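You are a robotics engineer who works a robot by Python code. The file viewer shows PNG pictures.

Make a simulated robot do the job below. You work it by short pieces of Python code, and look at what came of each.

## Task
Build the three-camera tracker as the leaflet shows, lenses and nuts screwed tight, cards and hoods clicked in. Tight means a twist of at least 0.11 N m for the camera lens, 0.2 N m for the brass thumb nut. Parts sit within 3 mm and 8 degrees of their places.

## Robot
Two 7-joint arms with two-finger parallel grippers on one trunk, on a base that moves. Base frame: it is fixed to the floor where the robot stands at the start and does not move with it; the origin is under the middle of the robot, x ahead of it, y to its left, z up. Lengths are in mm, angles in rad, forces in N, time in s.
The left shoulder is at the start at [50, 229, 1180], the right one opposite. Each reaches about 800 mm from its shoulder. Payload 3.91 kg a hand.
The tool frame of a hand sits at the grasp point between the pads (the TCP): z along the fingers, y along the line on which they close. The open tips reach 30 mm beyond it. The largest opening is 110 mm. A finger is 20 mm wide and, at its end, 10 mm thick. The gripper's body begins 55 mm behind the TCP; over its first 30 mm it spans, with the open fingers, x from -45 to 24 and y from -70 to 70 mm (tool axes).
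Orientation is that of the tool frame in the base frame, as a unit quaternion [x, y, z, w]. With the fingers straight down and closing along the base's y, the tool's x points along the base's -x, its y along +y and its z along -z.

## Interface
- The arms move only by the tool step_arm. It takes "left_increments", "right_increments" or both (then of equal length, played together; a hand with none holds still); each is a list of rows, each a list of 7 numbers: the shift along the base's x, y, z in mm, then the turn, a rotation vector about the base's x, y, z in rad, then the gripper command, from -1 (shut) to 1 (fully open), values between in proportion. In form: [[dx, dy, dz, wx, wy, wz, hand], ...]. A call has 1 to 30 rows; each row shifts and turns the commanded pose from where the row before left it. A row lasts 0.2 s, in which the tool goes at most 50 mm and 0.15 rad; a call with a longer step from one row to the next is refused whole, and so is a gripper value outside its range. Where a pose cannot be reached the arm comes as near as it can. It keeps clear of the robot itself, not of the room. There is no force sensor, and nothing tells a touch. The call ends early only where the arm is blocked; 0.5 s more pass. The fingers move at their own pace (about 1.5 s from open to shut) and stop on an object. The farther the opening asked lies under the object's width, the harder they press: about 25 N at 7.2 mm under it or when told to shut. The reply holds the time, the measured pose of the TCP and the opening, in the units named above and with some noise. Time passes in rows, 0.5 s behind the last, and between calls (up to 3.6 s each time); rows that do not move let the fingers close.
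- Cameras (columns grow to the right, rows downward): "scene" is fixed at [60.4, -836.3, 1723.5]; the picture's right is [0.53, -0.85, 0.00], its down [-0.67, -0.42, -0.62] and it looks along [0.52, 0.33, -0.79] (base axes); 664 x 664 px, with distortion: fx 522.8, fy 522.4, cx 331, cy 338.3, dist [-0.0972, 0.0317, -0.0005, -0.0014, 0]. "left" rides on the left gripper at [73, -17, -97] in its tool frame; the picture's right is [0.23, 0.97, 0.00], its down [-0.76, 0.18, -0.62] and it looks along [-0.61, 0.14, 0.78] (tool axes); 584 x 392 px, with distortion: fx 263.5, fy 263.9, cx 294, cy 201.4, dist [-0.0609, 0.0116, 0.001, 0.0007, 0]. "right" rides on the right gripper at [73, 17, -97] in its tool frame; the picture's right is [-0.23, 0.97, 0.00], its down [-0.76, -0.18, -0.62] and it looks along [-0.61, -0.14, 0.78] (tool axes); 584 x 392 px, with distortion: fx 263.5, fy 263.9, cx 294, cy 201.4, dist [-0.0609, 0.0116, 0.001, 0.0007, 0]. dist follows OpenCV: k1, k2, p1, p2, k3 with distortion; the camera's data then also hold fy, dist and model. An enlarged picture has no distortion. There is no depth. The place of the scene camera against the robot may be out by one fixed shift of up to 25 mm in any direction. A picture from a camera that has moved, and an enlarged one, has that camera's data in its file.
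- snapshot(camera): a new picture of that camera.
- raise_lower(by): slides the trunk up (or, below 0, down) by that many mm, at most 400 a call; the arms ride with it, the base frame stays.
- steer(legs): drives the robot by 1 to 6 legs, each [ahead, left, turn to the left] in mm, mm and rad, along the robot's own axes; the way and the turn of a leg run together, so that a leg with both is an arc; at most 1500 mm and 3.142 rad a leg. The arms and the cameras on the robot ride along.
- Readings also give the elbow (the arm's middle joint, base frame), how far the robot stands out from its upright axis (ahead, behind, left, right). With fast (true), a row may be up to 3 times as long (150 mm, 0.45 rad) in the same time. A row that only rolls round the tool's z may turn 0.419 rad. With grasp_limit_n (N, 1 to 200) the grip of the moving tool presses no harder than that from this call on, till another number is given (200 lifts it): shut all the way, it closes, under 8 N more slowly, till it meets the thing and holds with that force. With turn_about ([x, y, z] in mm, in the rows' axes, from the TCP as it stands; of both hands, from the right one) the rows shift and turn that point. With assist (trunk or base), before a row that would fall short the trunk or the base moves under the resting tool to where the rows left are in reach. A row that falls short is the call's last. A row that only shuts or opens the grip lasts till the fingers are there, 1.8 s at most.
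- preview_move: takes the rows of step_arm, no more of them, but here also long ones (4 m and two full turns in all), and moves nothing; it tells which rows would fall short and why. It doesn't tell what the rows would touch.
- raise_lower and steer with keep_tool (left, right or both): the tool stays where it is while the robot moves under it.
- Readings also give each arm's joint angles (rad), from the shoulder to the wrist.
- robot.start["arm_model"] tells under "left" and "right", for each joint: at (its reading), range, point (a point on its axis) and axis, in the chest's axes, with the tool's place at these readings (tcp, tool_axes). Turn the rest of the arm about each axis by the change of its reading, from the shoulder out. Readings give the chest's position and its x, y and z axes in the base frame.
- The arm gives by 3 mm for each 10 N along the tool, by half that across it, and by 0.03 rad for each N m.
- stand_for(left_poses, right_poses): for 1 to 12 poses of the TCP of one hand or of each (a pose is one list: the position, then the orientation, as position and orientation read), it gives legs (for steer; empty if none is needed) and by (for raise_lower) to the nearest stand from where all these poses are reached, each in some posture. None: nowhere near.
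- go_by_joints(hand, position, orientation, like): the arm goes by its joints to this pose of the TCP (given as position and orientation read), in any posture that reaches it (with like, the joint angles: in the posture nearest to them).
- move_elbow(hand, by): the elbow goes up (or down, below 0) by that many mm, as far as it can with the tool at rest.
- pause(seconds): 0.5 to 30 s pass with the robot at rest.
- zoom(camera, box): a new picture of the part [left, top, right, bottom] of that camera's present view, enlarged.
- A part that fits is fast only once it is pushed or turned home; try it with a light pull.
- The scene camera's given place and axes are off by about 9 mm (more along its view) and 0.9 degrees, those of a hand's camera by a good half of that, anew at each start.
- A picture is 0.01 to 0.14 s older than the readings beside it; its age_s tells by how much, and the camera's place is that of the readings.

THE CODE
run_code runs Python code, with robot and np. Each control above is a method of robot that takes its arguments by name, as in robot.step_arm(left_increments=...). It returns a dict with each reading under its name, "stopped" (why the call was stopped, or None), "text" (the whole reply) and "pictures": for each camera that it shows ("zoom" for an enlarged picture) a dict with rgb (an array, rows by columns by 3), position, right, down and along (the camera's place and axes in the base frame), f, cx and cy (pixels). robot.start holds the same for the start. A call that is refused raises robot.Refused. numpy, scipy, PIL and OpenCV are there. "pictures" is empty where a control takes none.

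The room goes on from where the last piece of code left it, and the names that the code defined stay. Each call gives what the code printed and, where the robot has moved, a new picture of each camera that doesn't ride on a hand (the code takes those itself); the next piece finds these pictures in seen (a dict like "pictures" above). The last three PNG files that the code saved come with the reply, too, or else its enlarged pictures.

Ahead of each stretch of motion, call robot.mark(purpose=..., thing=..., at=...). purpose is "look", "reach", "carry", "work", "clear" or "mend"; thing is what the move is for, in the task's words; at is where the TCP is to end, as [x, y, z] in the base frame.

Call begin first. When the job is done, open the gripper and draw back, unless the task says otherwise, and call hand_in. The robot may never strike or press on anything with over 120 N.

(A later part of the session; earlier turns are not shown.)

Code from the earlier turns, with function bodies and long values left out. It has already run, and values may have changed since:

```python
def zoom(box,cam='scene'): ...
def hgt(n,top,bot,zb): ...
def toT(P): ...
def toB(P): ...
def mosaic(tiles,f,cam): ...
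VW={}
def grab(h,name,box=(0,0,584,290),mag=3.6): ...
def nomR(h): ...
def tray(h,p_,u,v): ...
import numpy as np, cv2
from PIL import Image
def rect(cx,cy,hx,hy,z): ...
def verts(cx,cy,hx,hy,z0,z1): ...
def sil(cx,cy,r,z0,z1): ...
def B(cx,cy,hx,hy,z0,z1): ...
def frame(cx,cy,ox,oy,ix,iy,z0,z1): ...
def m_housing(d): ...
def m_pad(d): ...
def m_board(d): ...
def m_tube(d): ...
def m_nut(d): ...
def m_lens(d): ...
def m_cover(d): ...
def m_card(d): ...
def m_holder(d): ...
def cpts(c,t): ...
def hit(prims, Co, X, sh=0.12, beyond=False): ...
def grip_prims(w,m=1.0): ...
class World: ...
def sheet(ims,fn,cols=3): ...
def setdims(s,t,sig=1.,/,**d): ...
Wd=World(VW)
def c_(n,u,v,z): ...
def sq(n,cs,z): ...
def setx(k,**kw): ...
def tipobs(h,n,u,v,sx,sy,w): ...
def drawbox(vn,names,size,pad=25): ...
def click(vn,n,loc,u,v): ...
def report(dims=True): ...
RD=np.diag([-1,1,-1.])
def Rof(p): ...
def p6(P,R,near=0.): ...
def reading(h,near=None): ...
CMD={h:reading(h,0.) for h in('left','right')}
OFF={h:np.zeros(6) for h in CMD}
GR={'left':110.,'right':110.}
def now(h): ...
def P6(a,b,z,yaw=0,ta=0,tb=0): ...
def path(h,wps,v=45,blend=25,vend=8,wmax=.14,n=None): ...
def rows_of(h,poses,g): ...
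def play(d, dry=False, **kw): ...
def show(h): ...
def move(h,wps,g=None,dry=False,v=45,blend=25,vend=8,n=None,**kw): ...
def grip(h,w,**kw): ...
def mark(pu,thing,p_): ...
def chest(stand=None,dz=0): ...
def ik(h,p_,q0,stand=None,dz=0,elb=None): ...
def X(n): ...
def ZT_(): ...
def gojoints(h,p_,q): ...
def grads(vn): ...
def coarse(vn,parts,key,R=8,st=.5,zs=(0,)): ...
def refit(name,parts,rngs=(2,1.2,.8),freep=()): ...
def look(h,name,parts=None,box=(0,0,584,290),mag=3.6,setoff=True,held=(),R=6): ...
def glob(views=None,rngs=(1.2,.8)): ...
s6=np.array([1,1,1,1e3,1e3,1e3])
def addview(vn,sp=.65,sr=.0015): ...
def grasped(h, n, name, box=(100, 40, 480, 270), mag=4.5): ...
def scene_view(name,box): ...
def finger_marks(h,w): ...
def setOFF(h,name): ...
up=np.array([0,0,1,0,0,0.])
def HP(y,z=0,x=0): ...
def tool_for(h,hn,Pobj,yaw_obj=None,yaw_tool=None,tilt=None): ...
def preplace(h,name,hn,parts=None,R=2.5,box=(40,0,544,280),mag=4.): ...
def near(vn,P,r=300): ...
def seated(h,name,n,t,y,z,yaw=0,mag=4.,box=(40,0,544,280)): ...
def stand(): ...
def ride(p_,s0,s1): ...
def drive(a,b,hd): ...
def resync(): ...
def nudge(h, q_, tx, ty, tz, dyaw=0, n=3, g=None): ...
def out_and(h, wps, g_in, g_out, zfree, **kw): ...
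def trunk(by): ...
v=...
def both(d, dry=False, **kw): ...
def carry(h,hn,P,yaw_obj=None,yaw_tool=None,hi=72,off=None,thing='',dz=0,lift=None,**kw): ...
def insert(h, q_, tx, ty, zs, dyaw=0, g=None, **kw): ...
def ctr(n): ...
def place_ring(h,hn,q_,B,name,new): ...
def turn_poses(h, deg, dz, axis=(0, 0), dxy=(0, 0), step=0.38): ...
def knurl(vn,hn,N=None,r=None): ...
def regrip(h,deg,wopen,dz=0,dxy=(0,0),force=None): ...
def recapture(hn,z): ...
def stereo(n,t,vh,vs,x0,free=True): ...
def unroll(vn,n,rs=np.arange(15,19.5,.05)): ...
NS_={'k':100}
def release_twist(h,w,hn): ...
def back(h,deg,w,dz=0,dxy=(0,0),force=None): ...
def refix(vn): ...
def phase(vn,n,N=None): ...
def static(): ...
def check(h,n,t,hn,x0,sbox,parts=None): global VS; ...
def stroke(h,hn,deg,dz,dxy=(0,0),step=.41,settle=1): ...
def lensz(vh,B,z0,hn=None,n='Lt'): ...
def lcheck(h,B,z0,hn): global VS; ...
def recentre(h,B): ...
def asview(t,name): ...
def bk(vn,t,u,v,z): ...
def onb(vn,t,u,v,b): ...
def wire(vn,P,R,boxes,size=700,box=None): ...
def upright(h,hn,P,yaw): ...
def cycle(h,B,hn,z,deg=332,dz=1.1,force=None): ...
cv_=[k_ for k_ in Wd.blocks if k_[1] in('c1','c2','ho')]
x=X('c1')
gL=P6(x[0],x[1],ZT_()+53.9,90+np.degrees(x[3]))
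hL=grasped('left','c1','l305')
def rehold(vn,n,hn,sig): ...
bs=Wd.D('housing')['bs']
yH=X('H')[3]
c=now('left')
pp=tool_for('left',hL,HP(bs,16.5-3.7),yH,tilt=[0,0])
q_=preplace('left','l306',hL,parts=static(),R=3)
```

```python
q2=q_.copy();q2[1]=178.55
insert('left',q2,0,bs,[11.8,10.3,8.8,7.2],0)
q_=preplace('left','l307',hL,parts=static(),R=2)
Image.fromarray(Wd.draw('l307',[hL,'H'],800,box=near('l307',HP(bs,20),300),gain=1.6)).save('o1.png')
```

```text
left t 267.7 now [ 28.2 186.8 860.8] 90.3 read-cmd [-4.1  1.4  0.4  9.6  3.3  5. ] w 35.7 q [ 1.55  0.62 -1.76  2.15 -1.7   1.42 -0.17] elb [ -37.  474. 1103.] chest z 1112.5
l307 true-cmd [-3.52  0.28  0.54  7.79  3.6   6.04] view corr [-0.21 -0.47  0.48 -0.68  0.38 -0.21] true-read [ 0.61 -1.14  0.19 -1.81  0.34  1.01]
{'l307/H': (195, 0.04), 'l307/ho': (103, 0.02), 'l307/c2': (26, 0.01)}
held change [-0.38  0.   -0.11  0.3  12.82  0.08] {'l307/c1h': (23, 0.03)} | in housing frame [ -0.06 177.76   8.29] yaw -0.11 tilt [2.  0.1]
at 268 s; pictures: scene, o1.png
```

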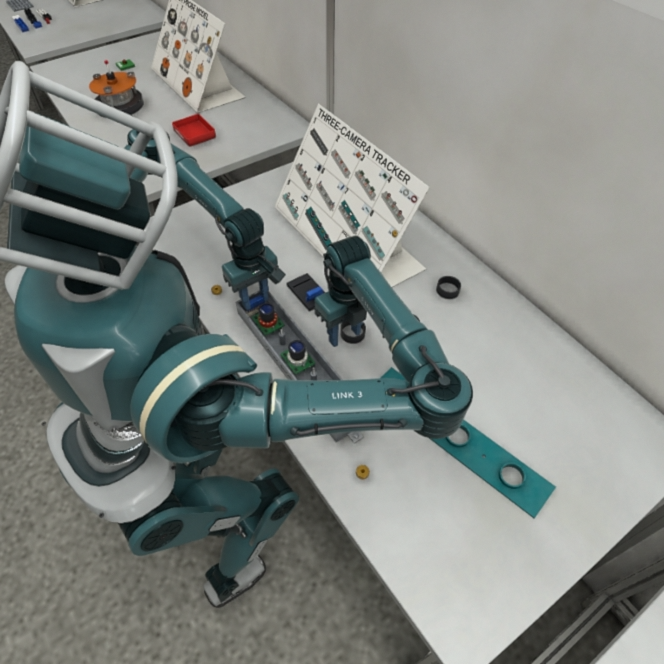

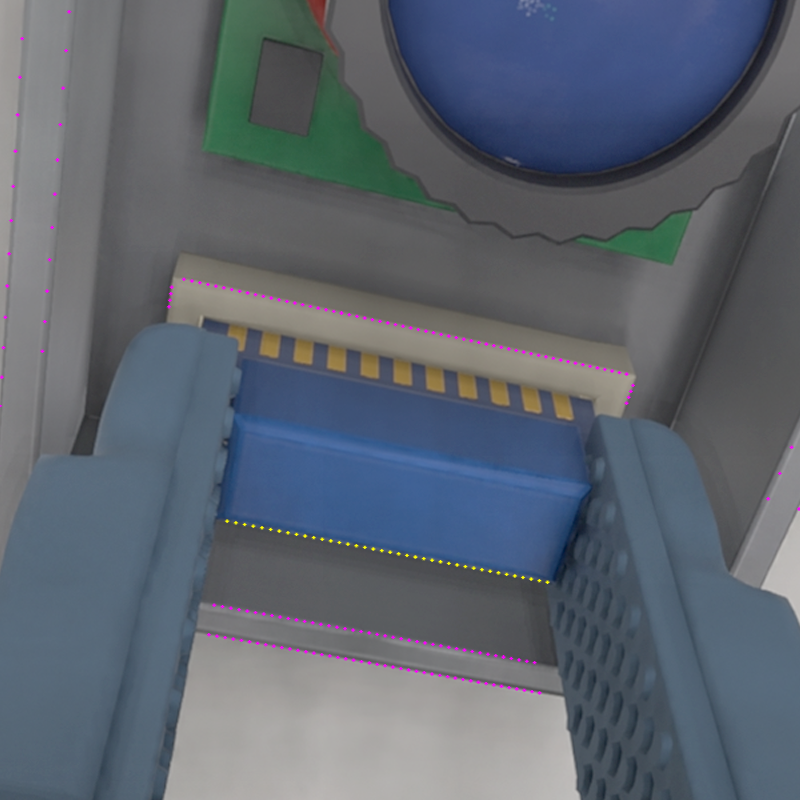

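```python
mark('work','first card, press home',now('left')-up*7)
def press(h,dz,step=2.,**kw):
    c=CMD[h].copy();n=int(np.ceil(abs(dz)/step));return play({h:([c-up*dz*(i+1)/n for i in range(n)],None)},**kw)
press('left',8)
q_=preplace('left','l308',hL,parts=static(),R=2)
Image.fromarray(Wd.draw('l308',[hL,'H'],800,box=near('l308',HP(bs,20),300),gain=1.6)).save('o1.png')
```

```text
left t 268.9 now [ 28.1 187.  854. ] 90.3 read-cmd [-3.9  0.5  0.6  6.8  5.5  1.2] w 35.7 q [ 1.52  0.62 -1.78  2.14 -1.73  1.4  -0.16] elb [ -37.  472. 1099.] chest z 1119.4
l308 true-cmd [-3.53  0.15  2.21  7.43  4.25  4.  ] view corr [ 0.86  0.21  0.15 -0.13 -0.98 -1.6 ] true-read [ 0.42 -0.36  1.66  0.6  -1.29  2.82]
{'l308/H': (177, 0.04), 'l308/ho': (101, 0.03), 'l308/c2': (25, 0.01)}
held change [-0.02  0.   -0.01  0.26 -0.86 -1.15] {'l308/c1h': (23, 0.06)} | in housing frame [  0.04 177.65   1.95] yaw -0.2 tilt [ 3.5 -1.7]
at 269 s; pictures: scene, o1.png
```

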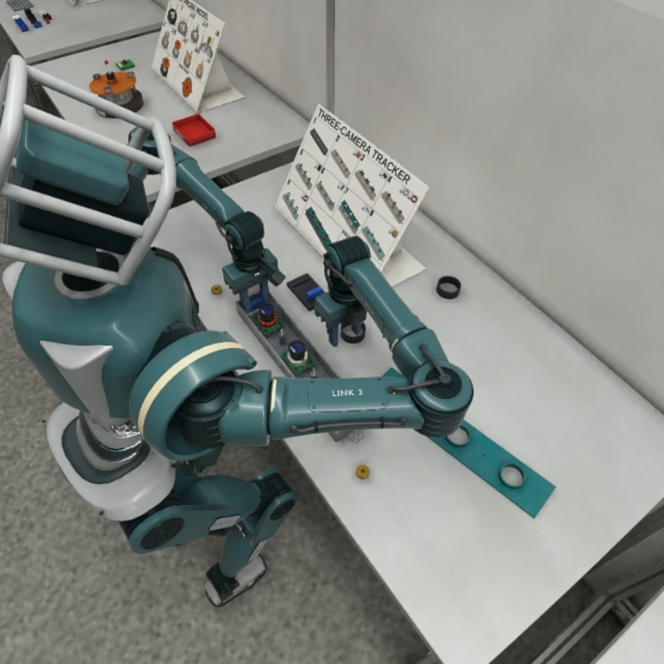

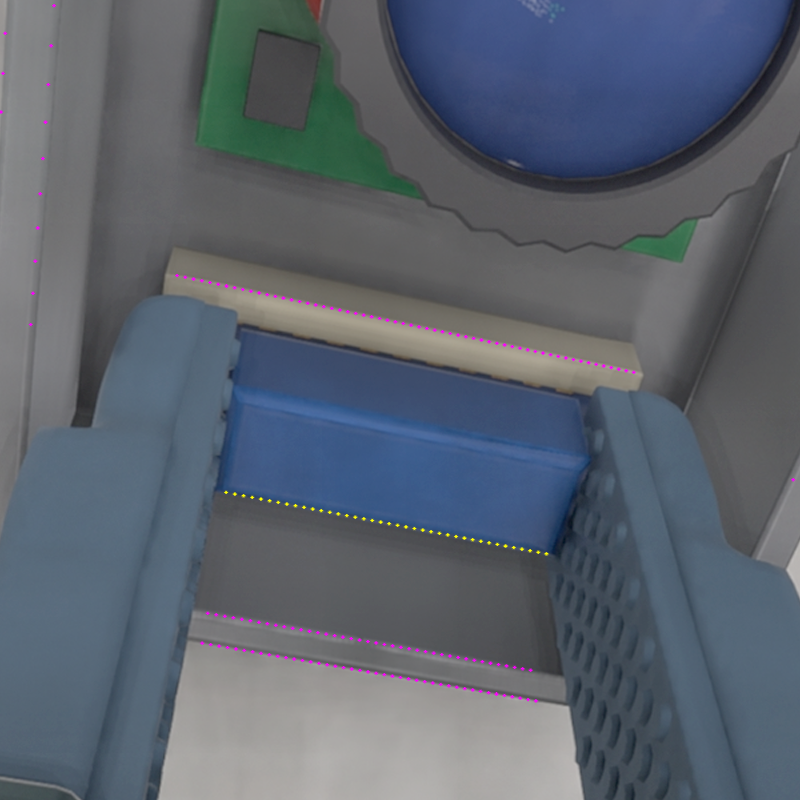

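```python
press('left',6,3)
q_=preplace('left','l309',hL,parts=static(),R=2)
Image.fromarray(Wd.draw('l309',[hL,'H'],500,box=near('l309',HP(bs,20),300),gain=1.6)).save('o1.png')
```

```text
left t 269.5 now [ 28.1 186.9 849.7] 90.3 read-cmd [-4.7  1.   7.1  6.8  5.5  1.2] w 35.7 q [ 1.52  0.62 -1.78  2.14 -1.74  1.4  -0.16] elb [ -37.  472. 1099.] chest z 1119.6
l309 true-cmd [-3.61  0.11  7.07  7.41  4.41  2.13] view corr [-1.38  1.02  0.77  0.4  -0.63  0.28] true-read [ 1.12 -0.93  0.01  0.58 -1.13  0.96]
{'l309/H': (178, 0.04), 'l309/ho': (100, 0.02), 'l309/c2': (24, 0.01)}
held change [ 0.   -0.    0.   -0.47  0.03  2.07] {'l309/c1h': (23, 0.01)} | in housing frame [  0.05 177.62   0.81] yaw -0.08 tilt [ 3.6 -4.1]
at 270 s; pictures: scene, o1.png
```

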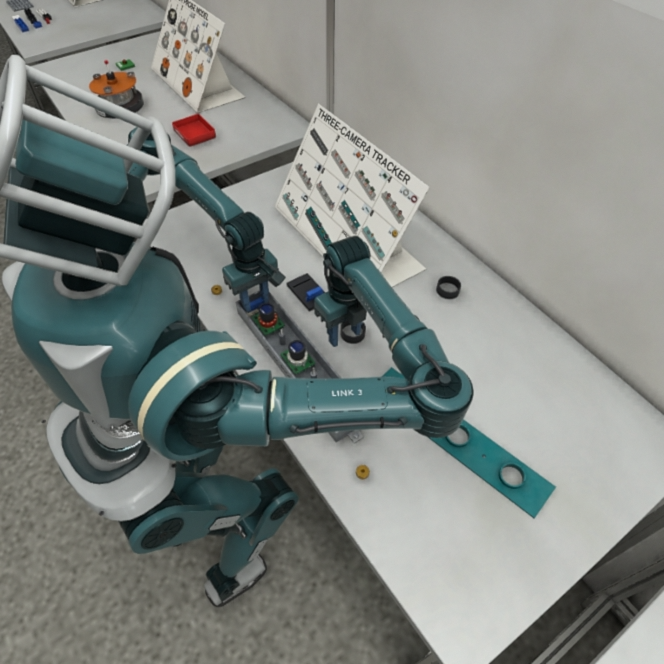

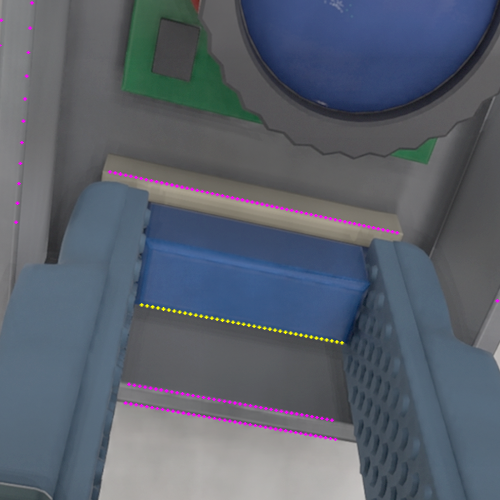

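```python
press('left',-9.4,3.2)
q_=preplace('left','l310',hL,parts=static(),R=2)
Image.fromarray(Wd.draw('l310',[hL,'H'],500,box=near('l310',HP(bs,20),300),gain=1.6)).save('o1.png')
```

```text
left t 270.3 now [ 28.  186.8 863.9] 90.3 read-cmd [-4.6  1.1 -2.1  6.8  4.9  3.9] w 35.7 q [ 1.52  0.62 -1.78  2.14 -1.73  1.4  -0.16] elb [ -37.  472. 1099.] chest z 1119.0
l310 true-cmd [-3.52  0.02 -2.32  7.6   4.81  4.6 ] view corr [ 0.39  1.34  0.09  0.47 -2.01 -0.42] true-read [ 1.12 -1.06 -0.18  0.77 -0.14  0.66]
{'l310/H': (173, 0.05), 'l310/ho': (100, 0.02), 'l310/c2': (24, 0.01)}
held change [ 0.01 -0.    0.01  0.11  0.43 -0.47] {'l310/c1h': (23, 0.02)} | in housing frame [  0.01 177.56   0.82] yaw -0.09 tilt [ 3.6 -1.5]
at 270 s; pictures: scene, o1.png
```

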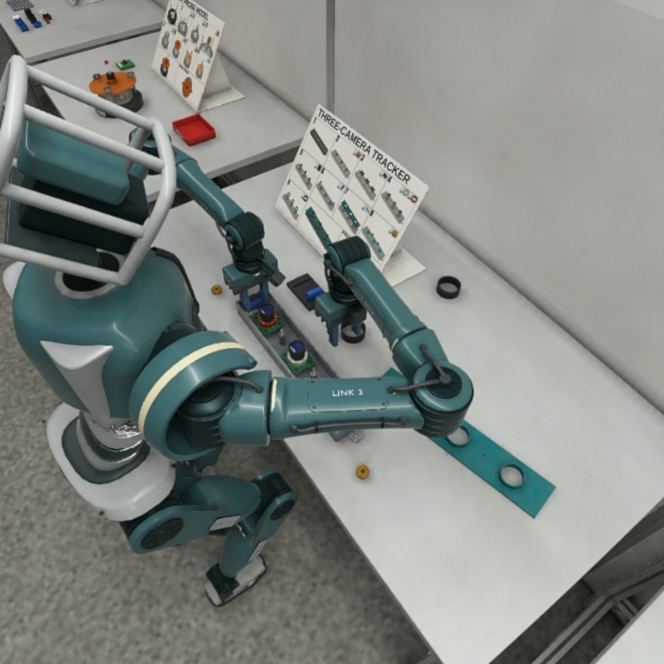

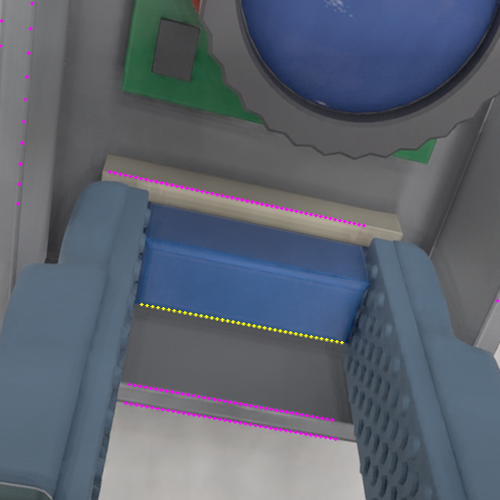

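```python
Wd.parts['C1']=dict(t='card',frame='H',on=True);Wd.add('pose:C1',[0,bs,.85,0,0,0],[.2,.2,.3,.004,.004,.004])
mark('clear','first card',now('left')+up*50)
grip('left',41);OFF['left']=np.array([-3.5,-.2,-.7,.007,0,0])
x=X('n1');gL=P6(x[0],x[1],ZT_()+31.5,250);cl=now('left');cl[2]+=0
x=X('c2');gR=P6(x[0],x[1],ZT_()+53.9,-90+np.degrees(x[3]));c=now('right');OFF['right']=np.array([3.2,-1.8,-2.3,.012,0,0])
psL=path('left',[cl+up*45,P6(0,270,ZT_()+100,160),gL+up*45,gL+up*22],blend=14,v=40,vend=8)
psR=path('right',[gR+up*55,gR+up*20],blend=20,v=22,vend=6);psR=[CMD['right'].copy()]*7+psR
gl=[41 if i<3 else 36 for i in range(len(psL))]
print(len(psL),len(psR));[print(i,psL[i][:3].round(),round(np.degrees(psL[i][3])),psR[min(i,len(psR)-1)][:3].round()) for i in range(0,len(psL),3)]
t=play({'left':(psL,gl),'right':(psR,42)},True);assert 'short' not in t
mark('reach','second card',gR)
play({'left':(psL,gl),'right':(psR,42)})
look('right','r311',static(),R=4);look('left','l312',static(),R=4)
sheet([Wd.draw('r311',['c2','ho'],600,gain=1.6,pad=60),Wd.draw('l312',['n1'],600,pad=150)],'o1.png')
```

```text
left t 270.9 now [ 28.1 186.7 854.5] 90.3 read-cmd [-2.8  1.1  1.4  6.8  3.3  5. ] w 40.8 q [ 1.52  0.62 -1.78  2.14 -1.73  1.4  -0.16] elb [ -41.  475. 1106.] chest z 1119.4
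24 19
0 [ 32. 187. 872.] 90 [107. -44. 924.]
3 [ 24. 209. 901.] 108 [107. -44. 924.]
6 [ 15. 237. 901.] 132 [107. -44. 924.]
9 [  6. 263. 900.] 155 [119.   3. 921.]
12 [ -1. 275. 895.] 178 [135.  66. 916.]
15 [ -6. 282. 889.] 202 [151. 130. 911.]
18 [-12. 289. 883.] 225 [155. 143. 876.]
21 [-17. 295. 871.] 246 [155. 143. 876.]
preview 24 rows: every row is in reach
left t 276.1 now [-21.1 295.4 853. ] 250.0 read-cmd [-4.1  1.6 -1.8  0.  -4.  -7.2] w 35.7 q [ 1.43  1.09 -1.74  2.36 -1.83  1.41  2.38] elb [-158.  562. 1096.] chest z 1120.9
right t 276.1 now [157.9 140.8 873.4] -89.8 read-cmd [ 4.8 -0.4 -1.5  5.2 -5.   3.3] w 41.9 q [ 1.45  0.11 -1.6   1.38 -1.68  1.52 -0.16] elb [  90. -149. 1083.] chest z 1120.9
r311 true-cmd [ 4.24 -1.69 -2.9   7.74 -4.09  3.89] view corr [ 1.44  0.48 -0.63  0.25  1.46 -0.47] true-read [-0.59 -1.24 -1.37  2.53  0.93  0.6 ]
{'r311/H': (304, 0.08), 'r311/ho': (145, 0.03), 'r311/c2': (63, 0.03)}
l312 true-cmd [-3.69  0.4  -0.75 -0.41 -4.54 -4.62] view corr [-0.71  1.37  0.27  0.44  1.93  0.13] true-read [ 0.39 -1.24  1.07 -0.44 -0.5   2.57]
{'l312/H': (12, 0.04), 'l312/n1': (109, 0.28), 'l312/ho': (128, 0.01)}
at 276 s; pictures: scene, o1.png
```

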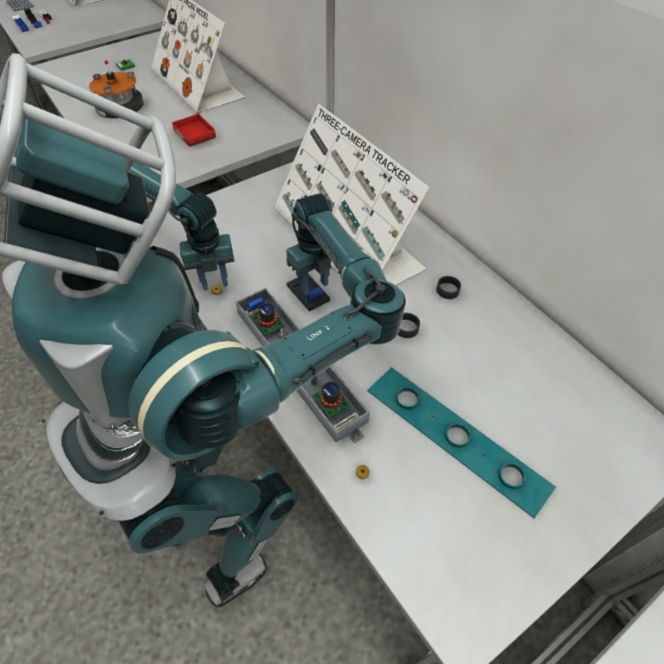

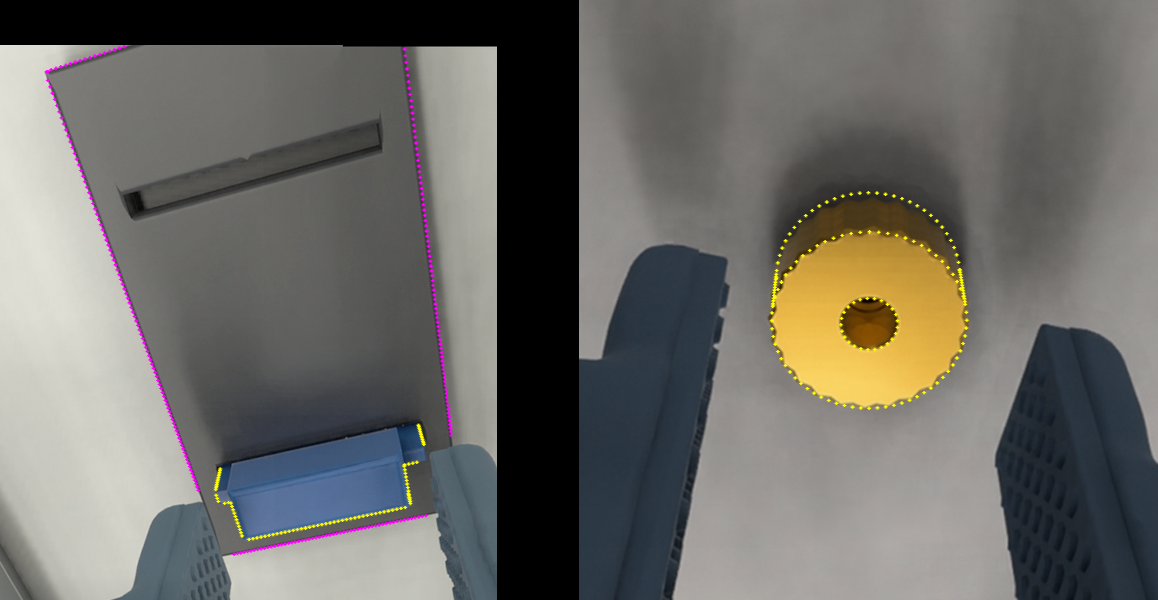

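```python
import inspect
NS_['k']=400
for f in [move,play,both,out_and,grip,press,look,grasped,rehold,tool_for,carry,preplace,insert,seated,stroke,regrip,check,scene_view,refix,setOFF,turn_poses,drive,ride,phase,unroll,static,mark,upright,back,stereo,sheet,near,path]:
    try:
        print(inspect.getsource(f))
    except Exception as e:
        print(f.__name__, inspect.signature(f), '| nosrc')
print(now('right'),now('left'),gR,gL,OFF,GR)
```

```text
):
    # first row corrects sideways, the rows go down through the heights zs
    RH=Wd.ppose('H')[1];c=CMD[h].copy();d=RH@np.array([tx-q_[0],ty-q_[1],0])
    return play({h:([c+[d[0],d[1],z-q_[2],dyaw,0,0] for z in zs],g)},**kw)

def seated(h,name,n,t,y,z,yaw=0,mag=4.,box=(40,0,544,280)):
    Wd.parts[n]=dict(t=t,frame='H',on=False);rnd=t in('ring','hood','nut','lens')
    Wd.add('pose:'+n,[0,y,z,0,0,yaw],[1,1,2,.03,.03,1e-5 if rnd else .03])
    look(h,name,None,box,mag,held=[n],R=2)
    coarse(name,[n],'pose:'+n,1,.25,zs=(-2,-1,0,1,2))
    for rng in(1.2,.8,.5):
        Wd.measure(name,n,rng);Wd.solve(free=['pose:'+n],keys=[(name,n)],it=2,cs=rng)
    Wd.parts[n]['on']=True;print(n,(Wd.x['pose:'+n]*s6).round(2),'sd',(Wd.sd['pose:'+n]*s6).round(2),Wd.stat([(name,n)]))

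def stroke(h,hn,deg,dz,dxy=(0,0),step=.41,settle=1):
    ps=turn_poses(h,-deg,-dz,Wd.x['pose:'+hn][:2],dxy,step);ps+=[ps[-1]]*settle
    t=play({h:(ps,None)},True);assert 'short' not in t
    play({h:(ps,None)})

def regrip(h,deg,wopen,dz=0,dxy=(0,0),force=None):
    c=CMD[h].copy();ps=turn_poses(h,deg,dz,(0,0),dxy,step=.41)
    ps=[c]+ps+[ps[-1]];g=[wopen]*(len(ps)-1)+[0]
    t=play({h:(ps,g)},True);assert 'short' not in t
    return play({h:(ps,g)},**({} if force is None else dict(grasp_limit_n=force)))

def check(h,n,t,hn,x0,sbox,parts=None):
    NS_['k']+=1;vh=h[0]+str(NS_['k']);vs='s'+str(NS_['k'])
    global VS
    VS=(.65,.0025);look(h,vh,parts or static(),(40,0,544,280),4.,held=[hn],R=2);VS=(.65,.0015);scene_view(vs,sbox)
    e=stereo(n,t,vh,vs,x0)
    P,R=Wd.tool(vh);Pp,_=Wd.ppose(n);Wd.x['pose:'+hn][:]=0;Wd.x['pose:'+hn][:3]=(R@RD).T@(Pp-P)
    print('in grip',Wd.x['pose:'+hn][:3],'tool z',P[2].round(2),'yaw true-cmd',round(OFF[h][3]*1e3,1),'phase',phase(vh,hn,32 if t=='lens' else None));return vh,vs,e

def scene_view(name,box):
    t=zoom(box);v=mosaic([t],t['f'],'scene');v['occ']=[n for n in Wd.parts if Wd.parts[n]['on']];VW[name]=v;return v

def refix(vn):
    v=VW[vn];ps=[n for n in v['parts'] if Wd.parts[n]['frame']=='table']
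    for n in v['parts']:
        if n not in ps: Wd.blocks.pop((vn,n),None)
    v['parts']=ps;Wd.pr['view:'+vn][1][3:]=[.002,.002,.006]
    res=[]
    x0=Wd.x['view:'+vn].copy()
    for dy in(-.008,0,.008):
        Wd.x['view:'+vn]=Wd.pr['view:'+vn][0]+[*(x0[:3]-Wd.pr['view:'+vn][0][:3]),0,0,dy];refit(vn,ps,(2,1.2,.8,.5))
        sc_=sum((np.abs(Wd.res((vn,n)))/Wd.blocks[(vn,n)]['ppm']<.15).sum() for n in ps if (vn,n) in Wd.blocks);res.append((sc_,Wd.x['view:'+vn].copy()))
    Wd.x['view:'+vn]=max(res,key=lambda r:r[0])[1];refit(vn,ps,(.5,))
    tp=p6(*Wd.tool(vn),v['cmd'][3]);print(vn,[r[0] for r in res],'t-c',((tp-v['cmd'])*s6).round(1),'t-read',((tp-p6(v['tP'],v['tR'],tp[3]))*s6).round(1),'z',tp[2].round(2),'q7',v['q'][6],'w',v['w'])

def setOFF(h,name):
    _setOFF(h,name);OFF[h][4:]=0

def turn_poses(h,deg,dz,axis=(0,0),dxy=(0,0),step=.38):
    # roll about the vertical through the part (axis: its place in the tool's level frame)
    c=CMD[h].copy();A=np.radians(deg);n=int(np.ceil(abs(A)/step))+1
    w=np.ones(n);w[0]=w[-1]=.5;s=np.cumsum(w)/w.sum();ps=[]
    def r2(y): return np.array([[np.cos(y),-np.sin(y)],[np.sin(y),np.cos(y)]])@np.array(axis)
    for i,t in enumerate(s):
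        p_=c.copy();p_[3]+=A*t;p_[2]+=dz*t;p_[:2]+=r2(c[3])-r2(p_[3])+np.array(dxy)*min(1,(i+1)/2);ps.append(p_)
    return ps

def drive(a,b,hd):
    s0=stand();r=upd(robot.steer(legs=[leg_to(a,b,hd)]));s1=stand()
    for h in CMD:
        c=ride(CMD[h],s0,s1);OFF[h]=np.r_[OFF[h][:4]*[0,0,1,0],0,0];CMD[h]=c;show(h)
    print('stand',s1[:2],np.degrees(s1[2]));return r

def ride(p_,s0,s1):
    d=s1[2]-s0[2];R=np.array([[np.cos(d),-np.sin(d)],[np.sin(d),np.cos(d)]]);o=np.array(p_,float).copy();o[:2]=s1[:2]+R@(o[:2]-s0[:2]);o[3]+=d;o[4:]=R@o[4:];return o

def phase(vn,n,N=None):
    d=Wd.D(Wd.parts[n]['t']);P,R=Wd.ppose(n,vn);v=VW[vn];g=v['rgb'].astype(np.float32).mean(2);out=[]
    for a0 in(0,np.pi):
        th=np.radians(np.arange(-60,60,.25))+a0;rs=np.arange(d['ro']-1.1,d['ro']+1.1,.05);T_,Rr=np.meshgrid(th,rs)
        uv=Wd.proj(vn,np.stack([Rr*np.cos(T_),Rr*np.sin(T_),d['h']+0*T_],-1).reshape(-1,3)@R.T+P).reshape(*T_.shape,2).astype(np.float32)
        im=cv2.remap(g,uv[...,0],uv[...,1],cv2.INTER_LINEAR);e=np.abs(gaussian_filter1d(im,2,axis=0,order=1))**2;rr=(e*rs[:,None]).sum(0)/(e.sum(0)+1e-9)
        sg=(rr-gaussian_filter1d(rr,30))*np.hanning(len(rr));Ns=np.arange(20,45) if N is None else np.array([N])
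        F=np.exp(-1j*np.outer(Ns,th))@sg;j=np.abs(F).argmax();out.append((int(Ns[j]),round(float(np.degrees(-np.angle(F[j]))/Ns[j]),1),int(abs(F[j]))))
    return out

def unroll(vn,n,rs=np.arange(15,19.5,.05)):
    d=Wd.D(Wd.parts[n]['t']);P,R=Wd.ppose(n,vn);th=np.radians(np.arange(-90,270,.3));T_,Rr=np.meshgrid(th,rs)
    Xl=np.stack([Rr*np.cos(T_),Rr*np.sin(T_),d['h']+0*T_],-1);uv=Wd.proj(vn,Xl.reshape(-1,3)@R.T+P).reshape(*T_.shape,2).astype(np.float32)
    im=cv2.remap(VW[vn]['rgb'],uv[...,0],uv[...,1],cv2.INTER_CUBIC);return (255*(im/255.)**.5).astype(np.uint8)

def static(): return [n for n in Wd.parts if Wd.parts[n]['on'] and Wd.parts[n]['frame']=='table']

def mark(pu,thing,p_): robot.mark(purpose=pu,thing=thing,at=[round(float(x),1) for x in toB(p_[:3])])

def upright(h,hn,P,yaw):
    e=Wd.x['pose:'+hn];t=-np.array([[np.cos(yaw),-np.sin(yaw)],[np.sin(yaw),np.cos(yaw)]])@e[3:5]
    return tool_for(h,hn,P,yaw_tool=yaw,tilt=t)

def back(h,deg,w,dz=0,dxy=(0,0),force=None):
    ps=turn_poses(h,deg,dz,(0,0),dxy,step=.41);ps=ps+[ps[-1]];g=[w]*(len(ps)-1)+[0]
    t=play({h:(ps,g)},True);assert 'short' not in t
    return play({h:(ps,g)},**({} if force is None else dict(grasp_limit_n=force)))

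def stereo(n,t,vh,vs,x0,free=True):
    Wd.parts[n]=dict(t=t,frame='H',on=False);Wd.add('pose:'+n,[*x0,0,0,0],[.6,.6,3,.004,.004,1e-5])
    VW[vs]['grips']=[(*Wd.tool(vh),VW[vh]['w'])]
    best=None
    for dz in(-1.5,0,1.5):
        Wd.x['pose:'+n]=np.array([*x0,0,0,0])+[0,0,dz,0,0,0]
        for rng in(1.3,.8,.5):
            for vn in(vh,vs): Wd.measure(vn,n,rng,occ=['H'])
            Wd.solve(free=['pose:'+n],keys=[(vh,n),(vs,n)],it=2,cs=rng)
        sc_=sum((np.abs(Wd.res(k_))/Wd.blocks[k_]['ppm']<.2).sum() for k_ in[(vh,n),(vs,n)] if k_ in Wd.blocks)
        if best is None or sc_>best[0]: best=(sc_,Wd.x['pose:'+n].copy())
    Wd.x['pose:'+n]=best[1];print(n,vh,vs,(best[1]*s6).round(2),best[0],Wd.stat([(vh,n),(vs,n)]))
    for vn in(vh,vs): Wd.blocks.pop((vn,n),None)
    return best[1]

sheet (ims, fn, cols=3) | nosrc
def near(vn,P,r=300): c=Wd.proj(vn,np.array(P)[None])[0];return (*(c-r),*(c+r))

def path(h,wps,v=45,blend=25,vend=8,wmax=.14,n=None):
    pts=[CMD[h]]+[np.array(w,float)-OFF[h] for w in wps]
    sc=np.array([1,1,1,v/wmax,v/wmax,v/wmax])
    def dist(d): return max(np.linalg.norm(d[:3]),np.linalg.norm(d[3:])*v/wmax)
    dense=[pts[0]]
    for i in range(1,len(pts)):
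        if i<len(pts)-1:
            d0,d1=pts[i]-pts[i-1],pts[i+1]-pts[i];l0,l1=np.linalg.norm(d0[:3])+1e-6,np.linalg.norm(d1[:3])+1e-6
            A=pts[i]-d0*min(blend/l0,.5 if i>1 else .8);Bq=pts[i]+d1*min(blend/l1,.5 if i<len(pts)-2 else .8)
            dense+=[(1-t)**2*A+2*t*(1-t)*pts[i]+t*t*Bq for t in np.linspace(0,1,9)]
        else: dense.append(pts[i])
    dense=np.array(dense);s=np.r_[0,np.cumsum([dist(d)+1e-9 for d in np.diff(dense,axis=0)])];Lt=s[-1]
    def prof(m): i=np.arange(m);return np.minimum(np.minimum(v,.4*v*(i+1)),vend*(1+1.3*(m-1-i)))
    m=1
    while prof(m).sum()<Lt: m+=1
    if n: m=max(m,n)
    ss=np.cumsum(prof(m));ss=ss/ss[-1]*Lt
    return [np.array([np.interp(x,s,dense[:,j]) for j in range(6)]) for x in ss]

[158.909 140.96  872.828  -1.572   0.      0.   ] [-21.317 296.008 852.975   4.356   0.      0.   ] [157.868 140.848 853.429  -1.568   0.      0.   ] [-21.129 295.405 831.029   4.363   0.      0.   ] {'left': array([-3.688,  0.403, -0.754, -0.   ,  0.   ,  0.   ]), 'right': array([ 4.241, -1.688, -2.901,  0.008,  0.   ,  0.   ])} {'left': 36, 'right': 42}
at 276 s; pictures: none, as the robot has not moved
```

```python
mark('reach','card',gR)
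move('right',[gR],g=42,v=8,vend=3)
grip('right',0,grasp_limit_n=6)
hR=grasped('right','c2','r313')
print(VW['r313']['w'])
im=Wd.draw('r313',['c2g'],700,60)
sheet([im],'a.png',1)
```

```text
right t 277.2 now [157.9 140.8 853.4] -89.8 read-cmd [ 4.5 -0.7 -2.6 12.6 -3.4  2.2] w 41.9 q [ 1.42  0.1  -1.62  1.36 -1.7   1.48 -0.17] elb [  93. -152. 1073.] chest z 1121.0
right t 277.9 now [157.9 140.8 853.4] -89.8 read-cmd [ 4.1 -1.  -2.5 12.6 -4.4  0.5] w 35.9 q [ 1.42  0.11 -1.62  1.37 -1.7   1.48 -0.17] elb [  90. -149. 1074.] chest z 1120.9
r313 true-cmd [ 3.97 -1.22 -3.04 12.17 -4.52  0.11] view corr [-0.55 -0.16 -0.03  0.31  1.66  0.1 ] true-read [-0.11 -0.21 -0.51 -0.45 -0.08 -0.38]
{'r313/H': (242, 0.1), 'r313/ho': (98, 0.02), 'r313/B1': (94, 0.3), 'r313/R1': (55, 0.39), 'r313/L1': (133, 0.15), 'r313/C1': (67, 0.1), 'r313/c2g': (22, 0.0)}
held c2h [   0.955    0.27   -53.771    0.147    4.522 1566.319] moved by [ 0.002 -0.725  0.     0.     0.    -0.051]
35.9
at 278 s; pictures: scene, a.png
```

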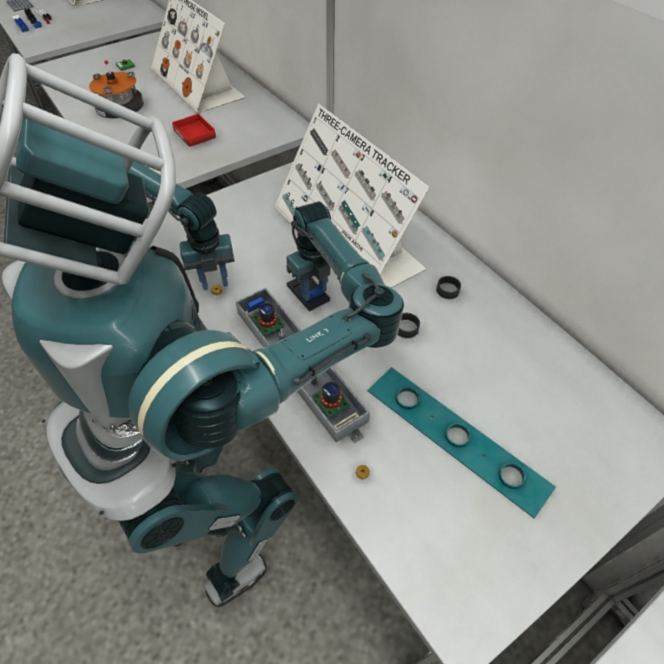

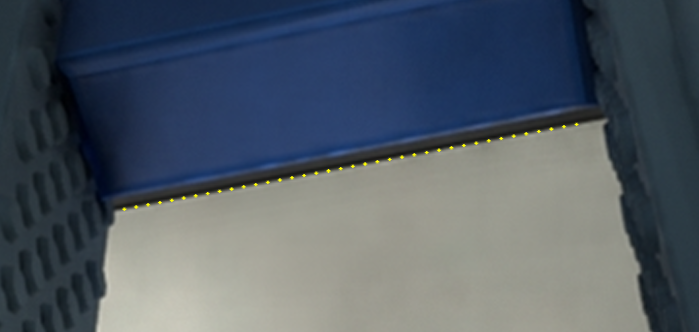

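```python
Wd.blocks.pop(('r313','c2g'),None);VW['r313']['parts']=[n for n in VW['r313']['parts'] if n!='c2g']
refix('r313');setOFF('right','r313');rehold('r313','c2',hR,[.3,.3,.3,.006,.012,.01])
print(Wd.x['pose:c2']*s6, Wd.x['pose:C1']*s6, Wd.x.get('pose:c1h',None))
print({k:(v['t'],v['frame'],v['on']) for k,v in Wd.parts.items() if v['on']})
pp=tool_for('right',hR,HP(-bs,12.8),yH,tilt=[0,0]);print(pp,np.degrees(pp[3]),now('right'),ZT_())
print(Wd.D('card'))
v=zoom((260,330,400,470));sheet([Image.fromarray(v['rgb'])] if 'rgb' in v else [],'a.png',1)
```

```text
r313 [np.int64(258), np.int64(263), np.int64(263)] t-c [ 4.  -1.3 -3.  12.2 -3.4  0.9] t-read [-0.1 -0.3 -0.5 -0.4  1.1  0.5] z 853.33 q7 -0.169 w 35.9
r313 true-cmd [ 4.02 -1.31 -3.   12.19 -3.37  0.95] view corr [-0.5  -0.25  0.    1.46  2.49  0.11] true-read [-0.07 -0.31 -0.47 -0.43  1.07  0.45]
[   0.196    0.274  -53.8      0.971    3.368 1566.349]
[157.868 140.848   0.      0.      0.      2.884] [  0.   177.74   0.85   0.     0.     0.  ] [ -0.665  -0.1   -54.172  -0.006   0.001  -1.576]
{'H': ('housing', 'table', True), 'h1': ('hood', 'table', True), 'h2': ('hood', 'table', True), 'h3': ('hood', 'table', True), 'n1': ('nut', 'table', True), 'n2': ('nut', 'table', True), 'cv': ('cover', 'table', True), 'ho': ('holder', 'table', True), 'P3': ('pad', 'H', True), 'P2': ('pad', 'H', True), 'P1': ('pad', 'H', True), 'B2': ('board', 'H', True), 'B3': ('board', 'H', True), 'B1': ('board', 'H', True), 'R2': ('ring', 'H', True), 'R3': ('ring', 'H', True), 'R1': ('ring', 'H', True), 'L1': ('lens', 'H', True), 'L3': ('lens', 'H', True), 'L2': ('lens', 'H', True), 'C1': ('card', 'H', True)}
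[  28.307 -168.787  866.129   -1.565    0.       0.   ] -89.64413699737572 [157.643 141.224 853.329  -1.563   0.      0.   ] 799.5289121999679
{'gl': np.float64(17.975510772685595), 'gw': np.float64(6.021046991815599), 'h': np.float64(33.64581658172444), 'z1': np.float64(21.19622613016105), 'bl': np.float64(22.992554967975448), 'bw': np.float64(1.539639958783443), 'z2': np.float64(23.679871888433162), 'z0': np.float64(3.7)}
Traceback (most recent call last):
  File "code109", line 7, in <module>
    v=zoom((260,330,400,470));sheet([Image.fromarray(v['rgb'])] if 'rgb' in v else [],'a.png',1)
                              ~~~~~^^^^^^^^^^^^^^^^^^^^^^^^^^^^^^^^^^^^^^^^^^^^^^^^^^^^^^^^^^^^^
AttributeError: 'Image' object has no attribute 'shape'. Did you mean: 'save'?
at 278 s; pictures: 2082_zoom.png
```

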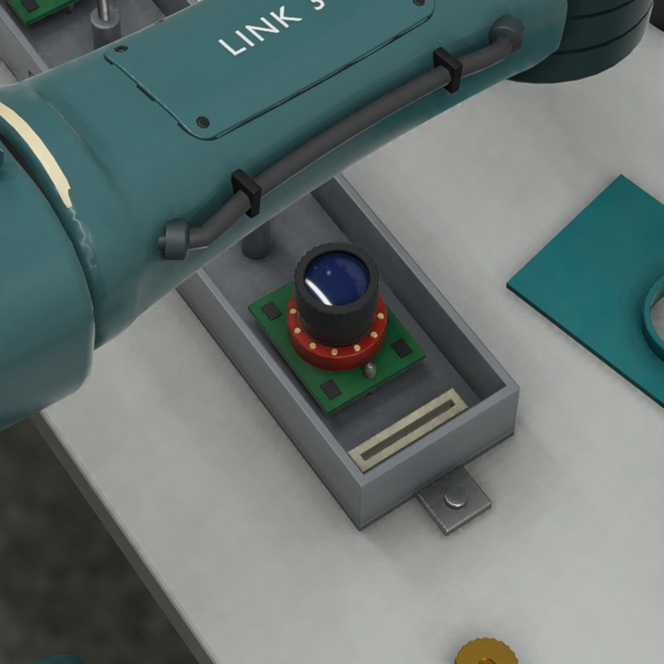

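```python
Wd.parts['c2']['on']=False
e=Wd.x['pose:'+hR];c=now('right');z0=ZT_()-e[2]
OFF['right']=np.r_[3.5,-2,-1.5,.01,0,0]
pp=tool_for('right',hR,HP(-bs,13.5),yH,tilt=[0,0])
c=CMD['right']+OFF['right']
wps=[np.r_[c[:2],z0+48,c[3:]],np.r_[(c[:2]+pp[:2])/2+[10,-20],z0+72,pp[3:]],np.r_[pp[:2],z0+68,pp[3:]],pp]
mark('carry','card',pp)
move('right',wps,blend=18,v=42,vend=5)
q_=preplace('right','r314',hR,parts=static())
im=Wd.draw('r314',['H',hR],900,10,near('r314',HP(-bs,12),450))
sheet([im],'a.png',1)
```

```text
right t 281.0 now [  28.3 -168.8  866.8] -89.6 read-cmd [ 3.7 -1.8 -2.  11.5 -4.4  0.5] w 35.9 q [ 1.33  1.26 -1.6   2.42 -1.81  1.46 -0.27] elb [ -65. -449. 1095.] chest z 1120.9
r314 true-cmd [ 3.1  -1.31 -2.66 10.94 -3.53 -0.18] view corr [-0.1   2.31 -0.54  1.76 -1.17  1.44] true-read [-0.65  0.44 -0.63 -0.6   0.92 -0.67]
{'r314/H': (219, 0.04), 'r314/n2': (11, 0.19), 'r314/cv': (230, 0.04)}
held change [  0.17  -0.     0.01  -0.54 -14.01   2.81] {'r314/c2h': (48, 0.02)} | in housing frame [  -0.39 -177.41   12.35] yaw 0.21 tilt [-14.2  -0.7]
Traceback (most recent call last):
  File "code110", line 10, in <module>
    im=Wd.draw('r314',['H',hR],900,10,near('r314',HP(-bs,12),450))
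KeyError: np.float64(679.8217327110156)
at 281 s; pictures: scene, 2098_zoom.png, 2099_zoom.png, 2100_zoom.png
```

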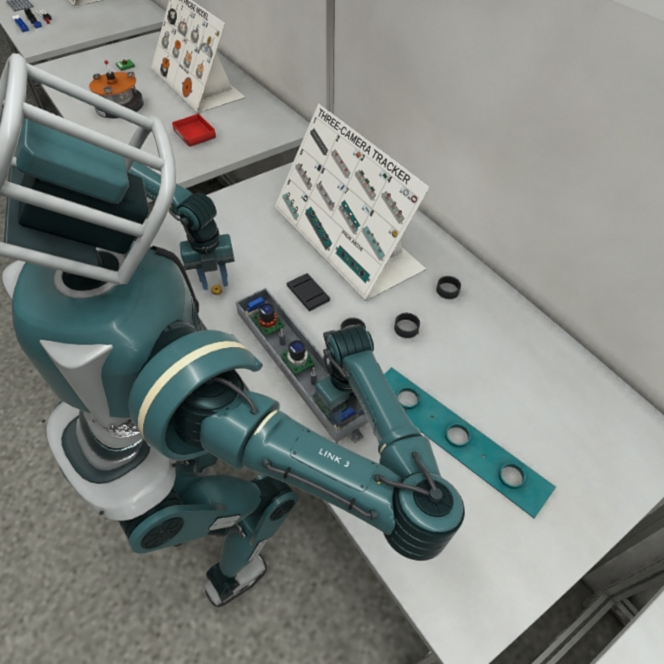

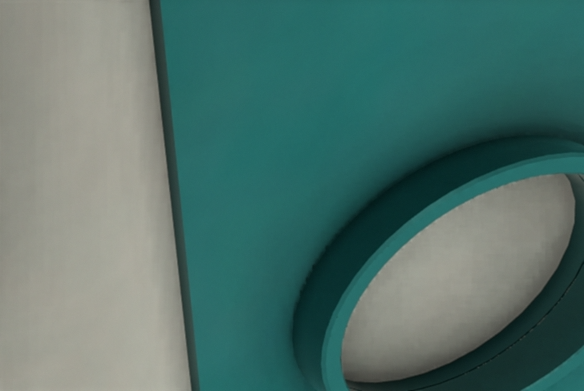

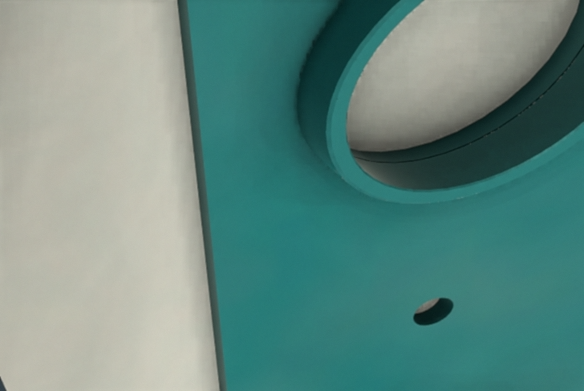

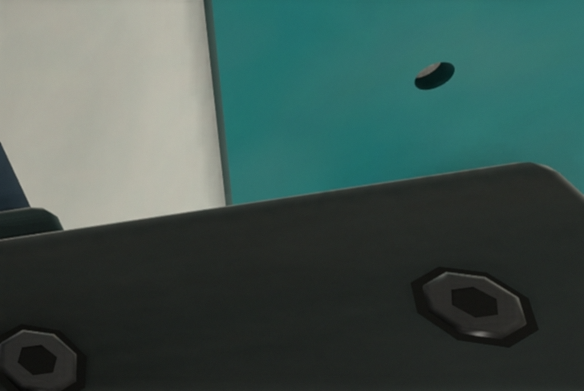

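```python
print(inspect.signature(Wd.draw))
im=Wd.draw('r314',['H',hR],size=1000,box=near('r314',HP(-bs,12),450))
sheet([im],'a.png',1)
```

```text
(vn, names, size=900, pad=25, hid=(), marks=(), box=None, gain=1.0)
at 281 s; pictures: a.png
```

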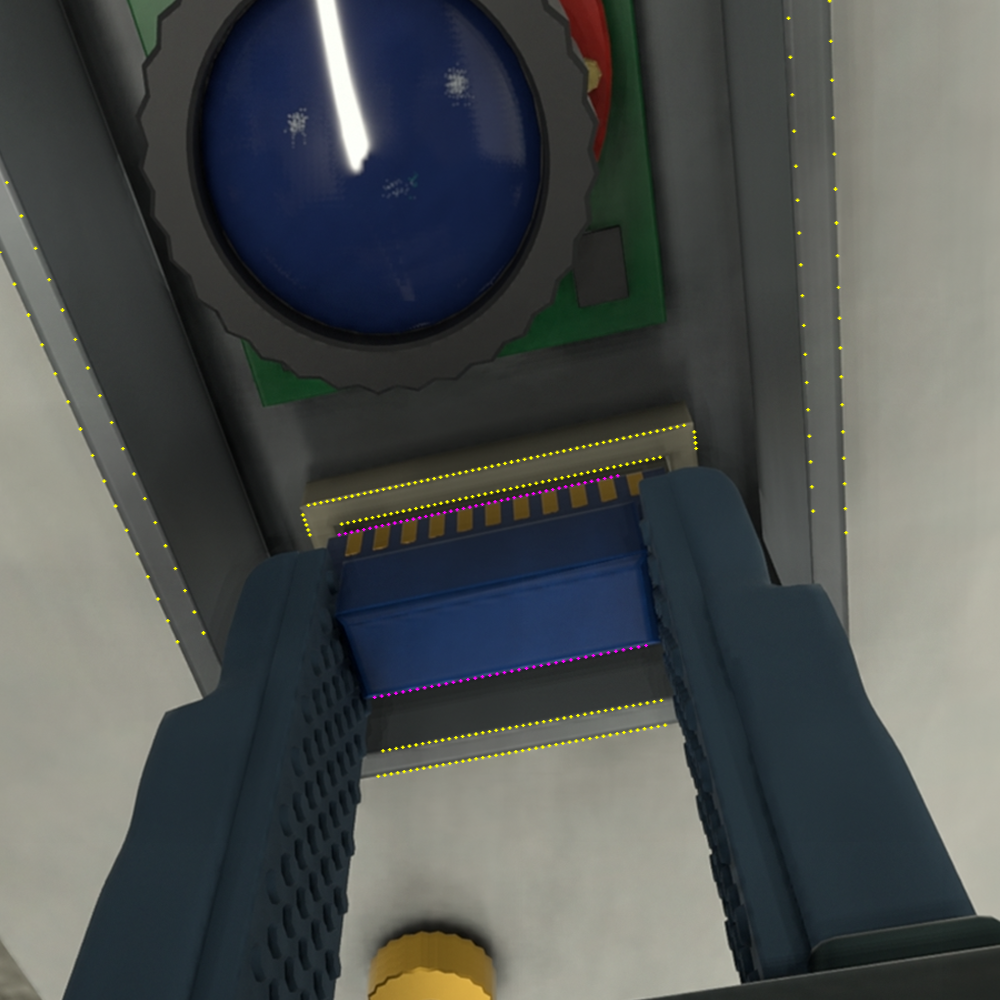

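```python
mark('work','card',now('right')-up*11.5)
insert('right',q_,0,-bs,[11.3,9.8,8.3,6.8])
q_=preplace('right','r315',hR,parts=static())
im=Wd.draw('r315',['H',hR],size=800,box=near('r315',HP(-bs,12),350))
sheet([im],'a.png',1)
```

```text
right t 282.1 now [  28.3 -168.4  860.1] -89.6 read-cmd [ 3.6 -1.4 -1.7 11.5 -4.4  0.5] w 35.9 q [ 1.4   1.26 -1.67  2.42 -1.81  1.44 -0.26] elb [ -65. -451. 1097.] chest z 1116.1
r315 true-cmd [ 3.45 -1.53 -1.78 11.42 -3.9  -0.24] view corr [ 0.39  0.86 -0.83 -2.18 -0.27  0.67] true-read [-0.13 -0.1  -0.1  -0.12  0.55 -0.73]
{'r315/H': (181, 0.06), 'r315/cv': (203, 0.06)}
held change [-0.26  0.   -0.07 -0.11  9.73 -0.08] {'r315/c2h': (22, 0.01)} | in housing frame [   0.35 -177.72    7.61] yaw 0.24 tilt [-4.8 -0.6]
at 282 s; pictures: scene, a.png
```

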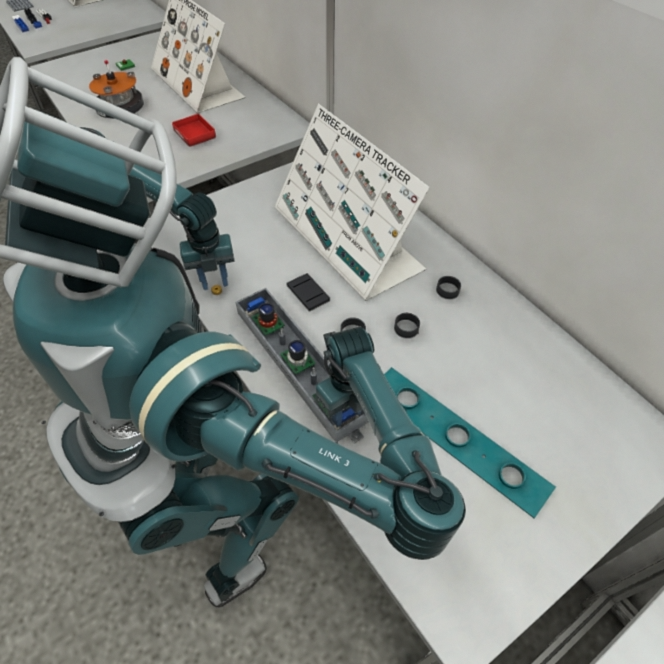

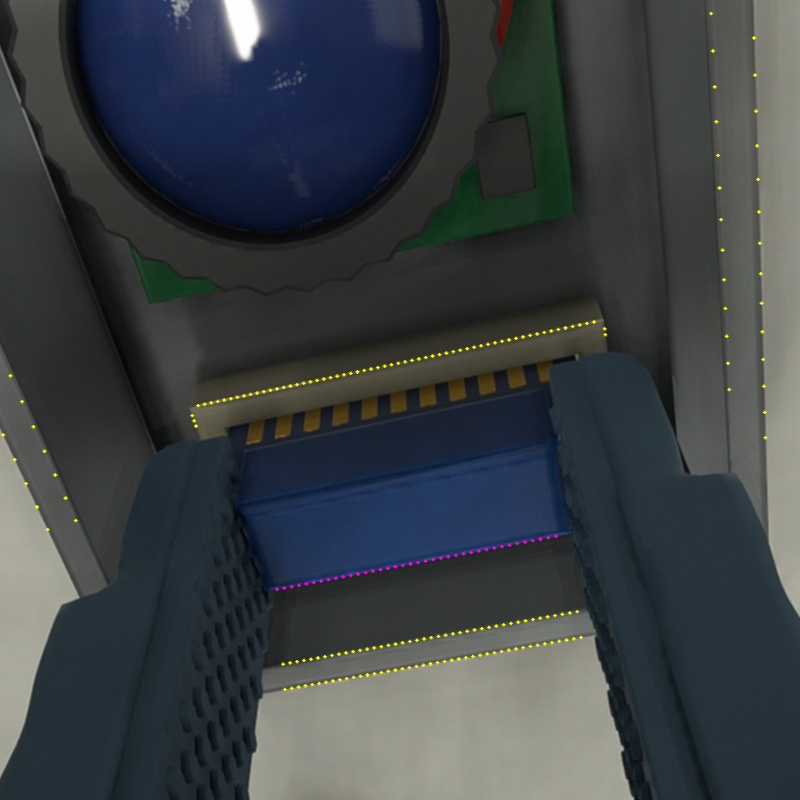

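```python
press('right',8,grasp_limit_n=25)
q_=preplace('right','r316',hR,parts=static())
im=Wd.draw('r316',['H',hR],size=700,box=near('r316',HP(-bs,12),350))
sheet([im],'a.png',1)
```

```text
right t 283.2 now [  28.6 -168.6  853. ] -89.6 read-cmd [ 3.3 -0.9  0.3 11.5 -4.4  0.5] w 35.0 q [ 1.39  1.26 -1.68  2.41 -1.83  1.43 -0.26] elb [ -66. -448. 1096.] chest z 1116.0
r316 true-cmd [ 3.43 -1.45  0.36 12.01 -4.74 -0.03] view corr [ 1.05  1.01  0.81 -0.37 -0.6  -0.32] true-read [ 0.09 -0.56  0.04  0.47 -0.29 -0.52]
{'r316/H': (167, 0.04), 'r316/cv': (185, 0.04)}
held change [-0.    0.   -0.    0.13 -0.23 -0.55] {'r316/c2h': (21, 0.01)} | in housing frame [   0.32 -177.68    1.75] yaw 0.24 tilt [-5.9 -0.5]
at 283 s; pictures: scene, a.png
```

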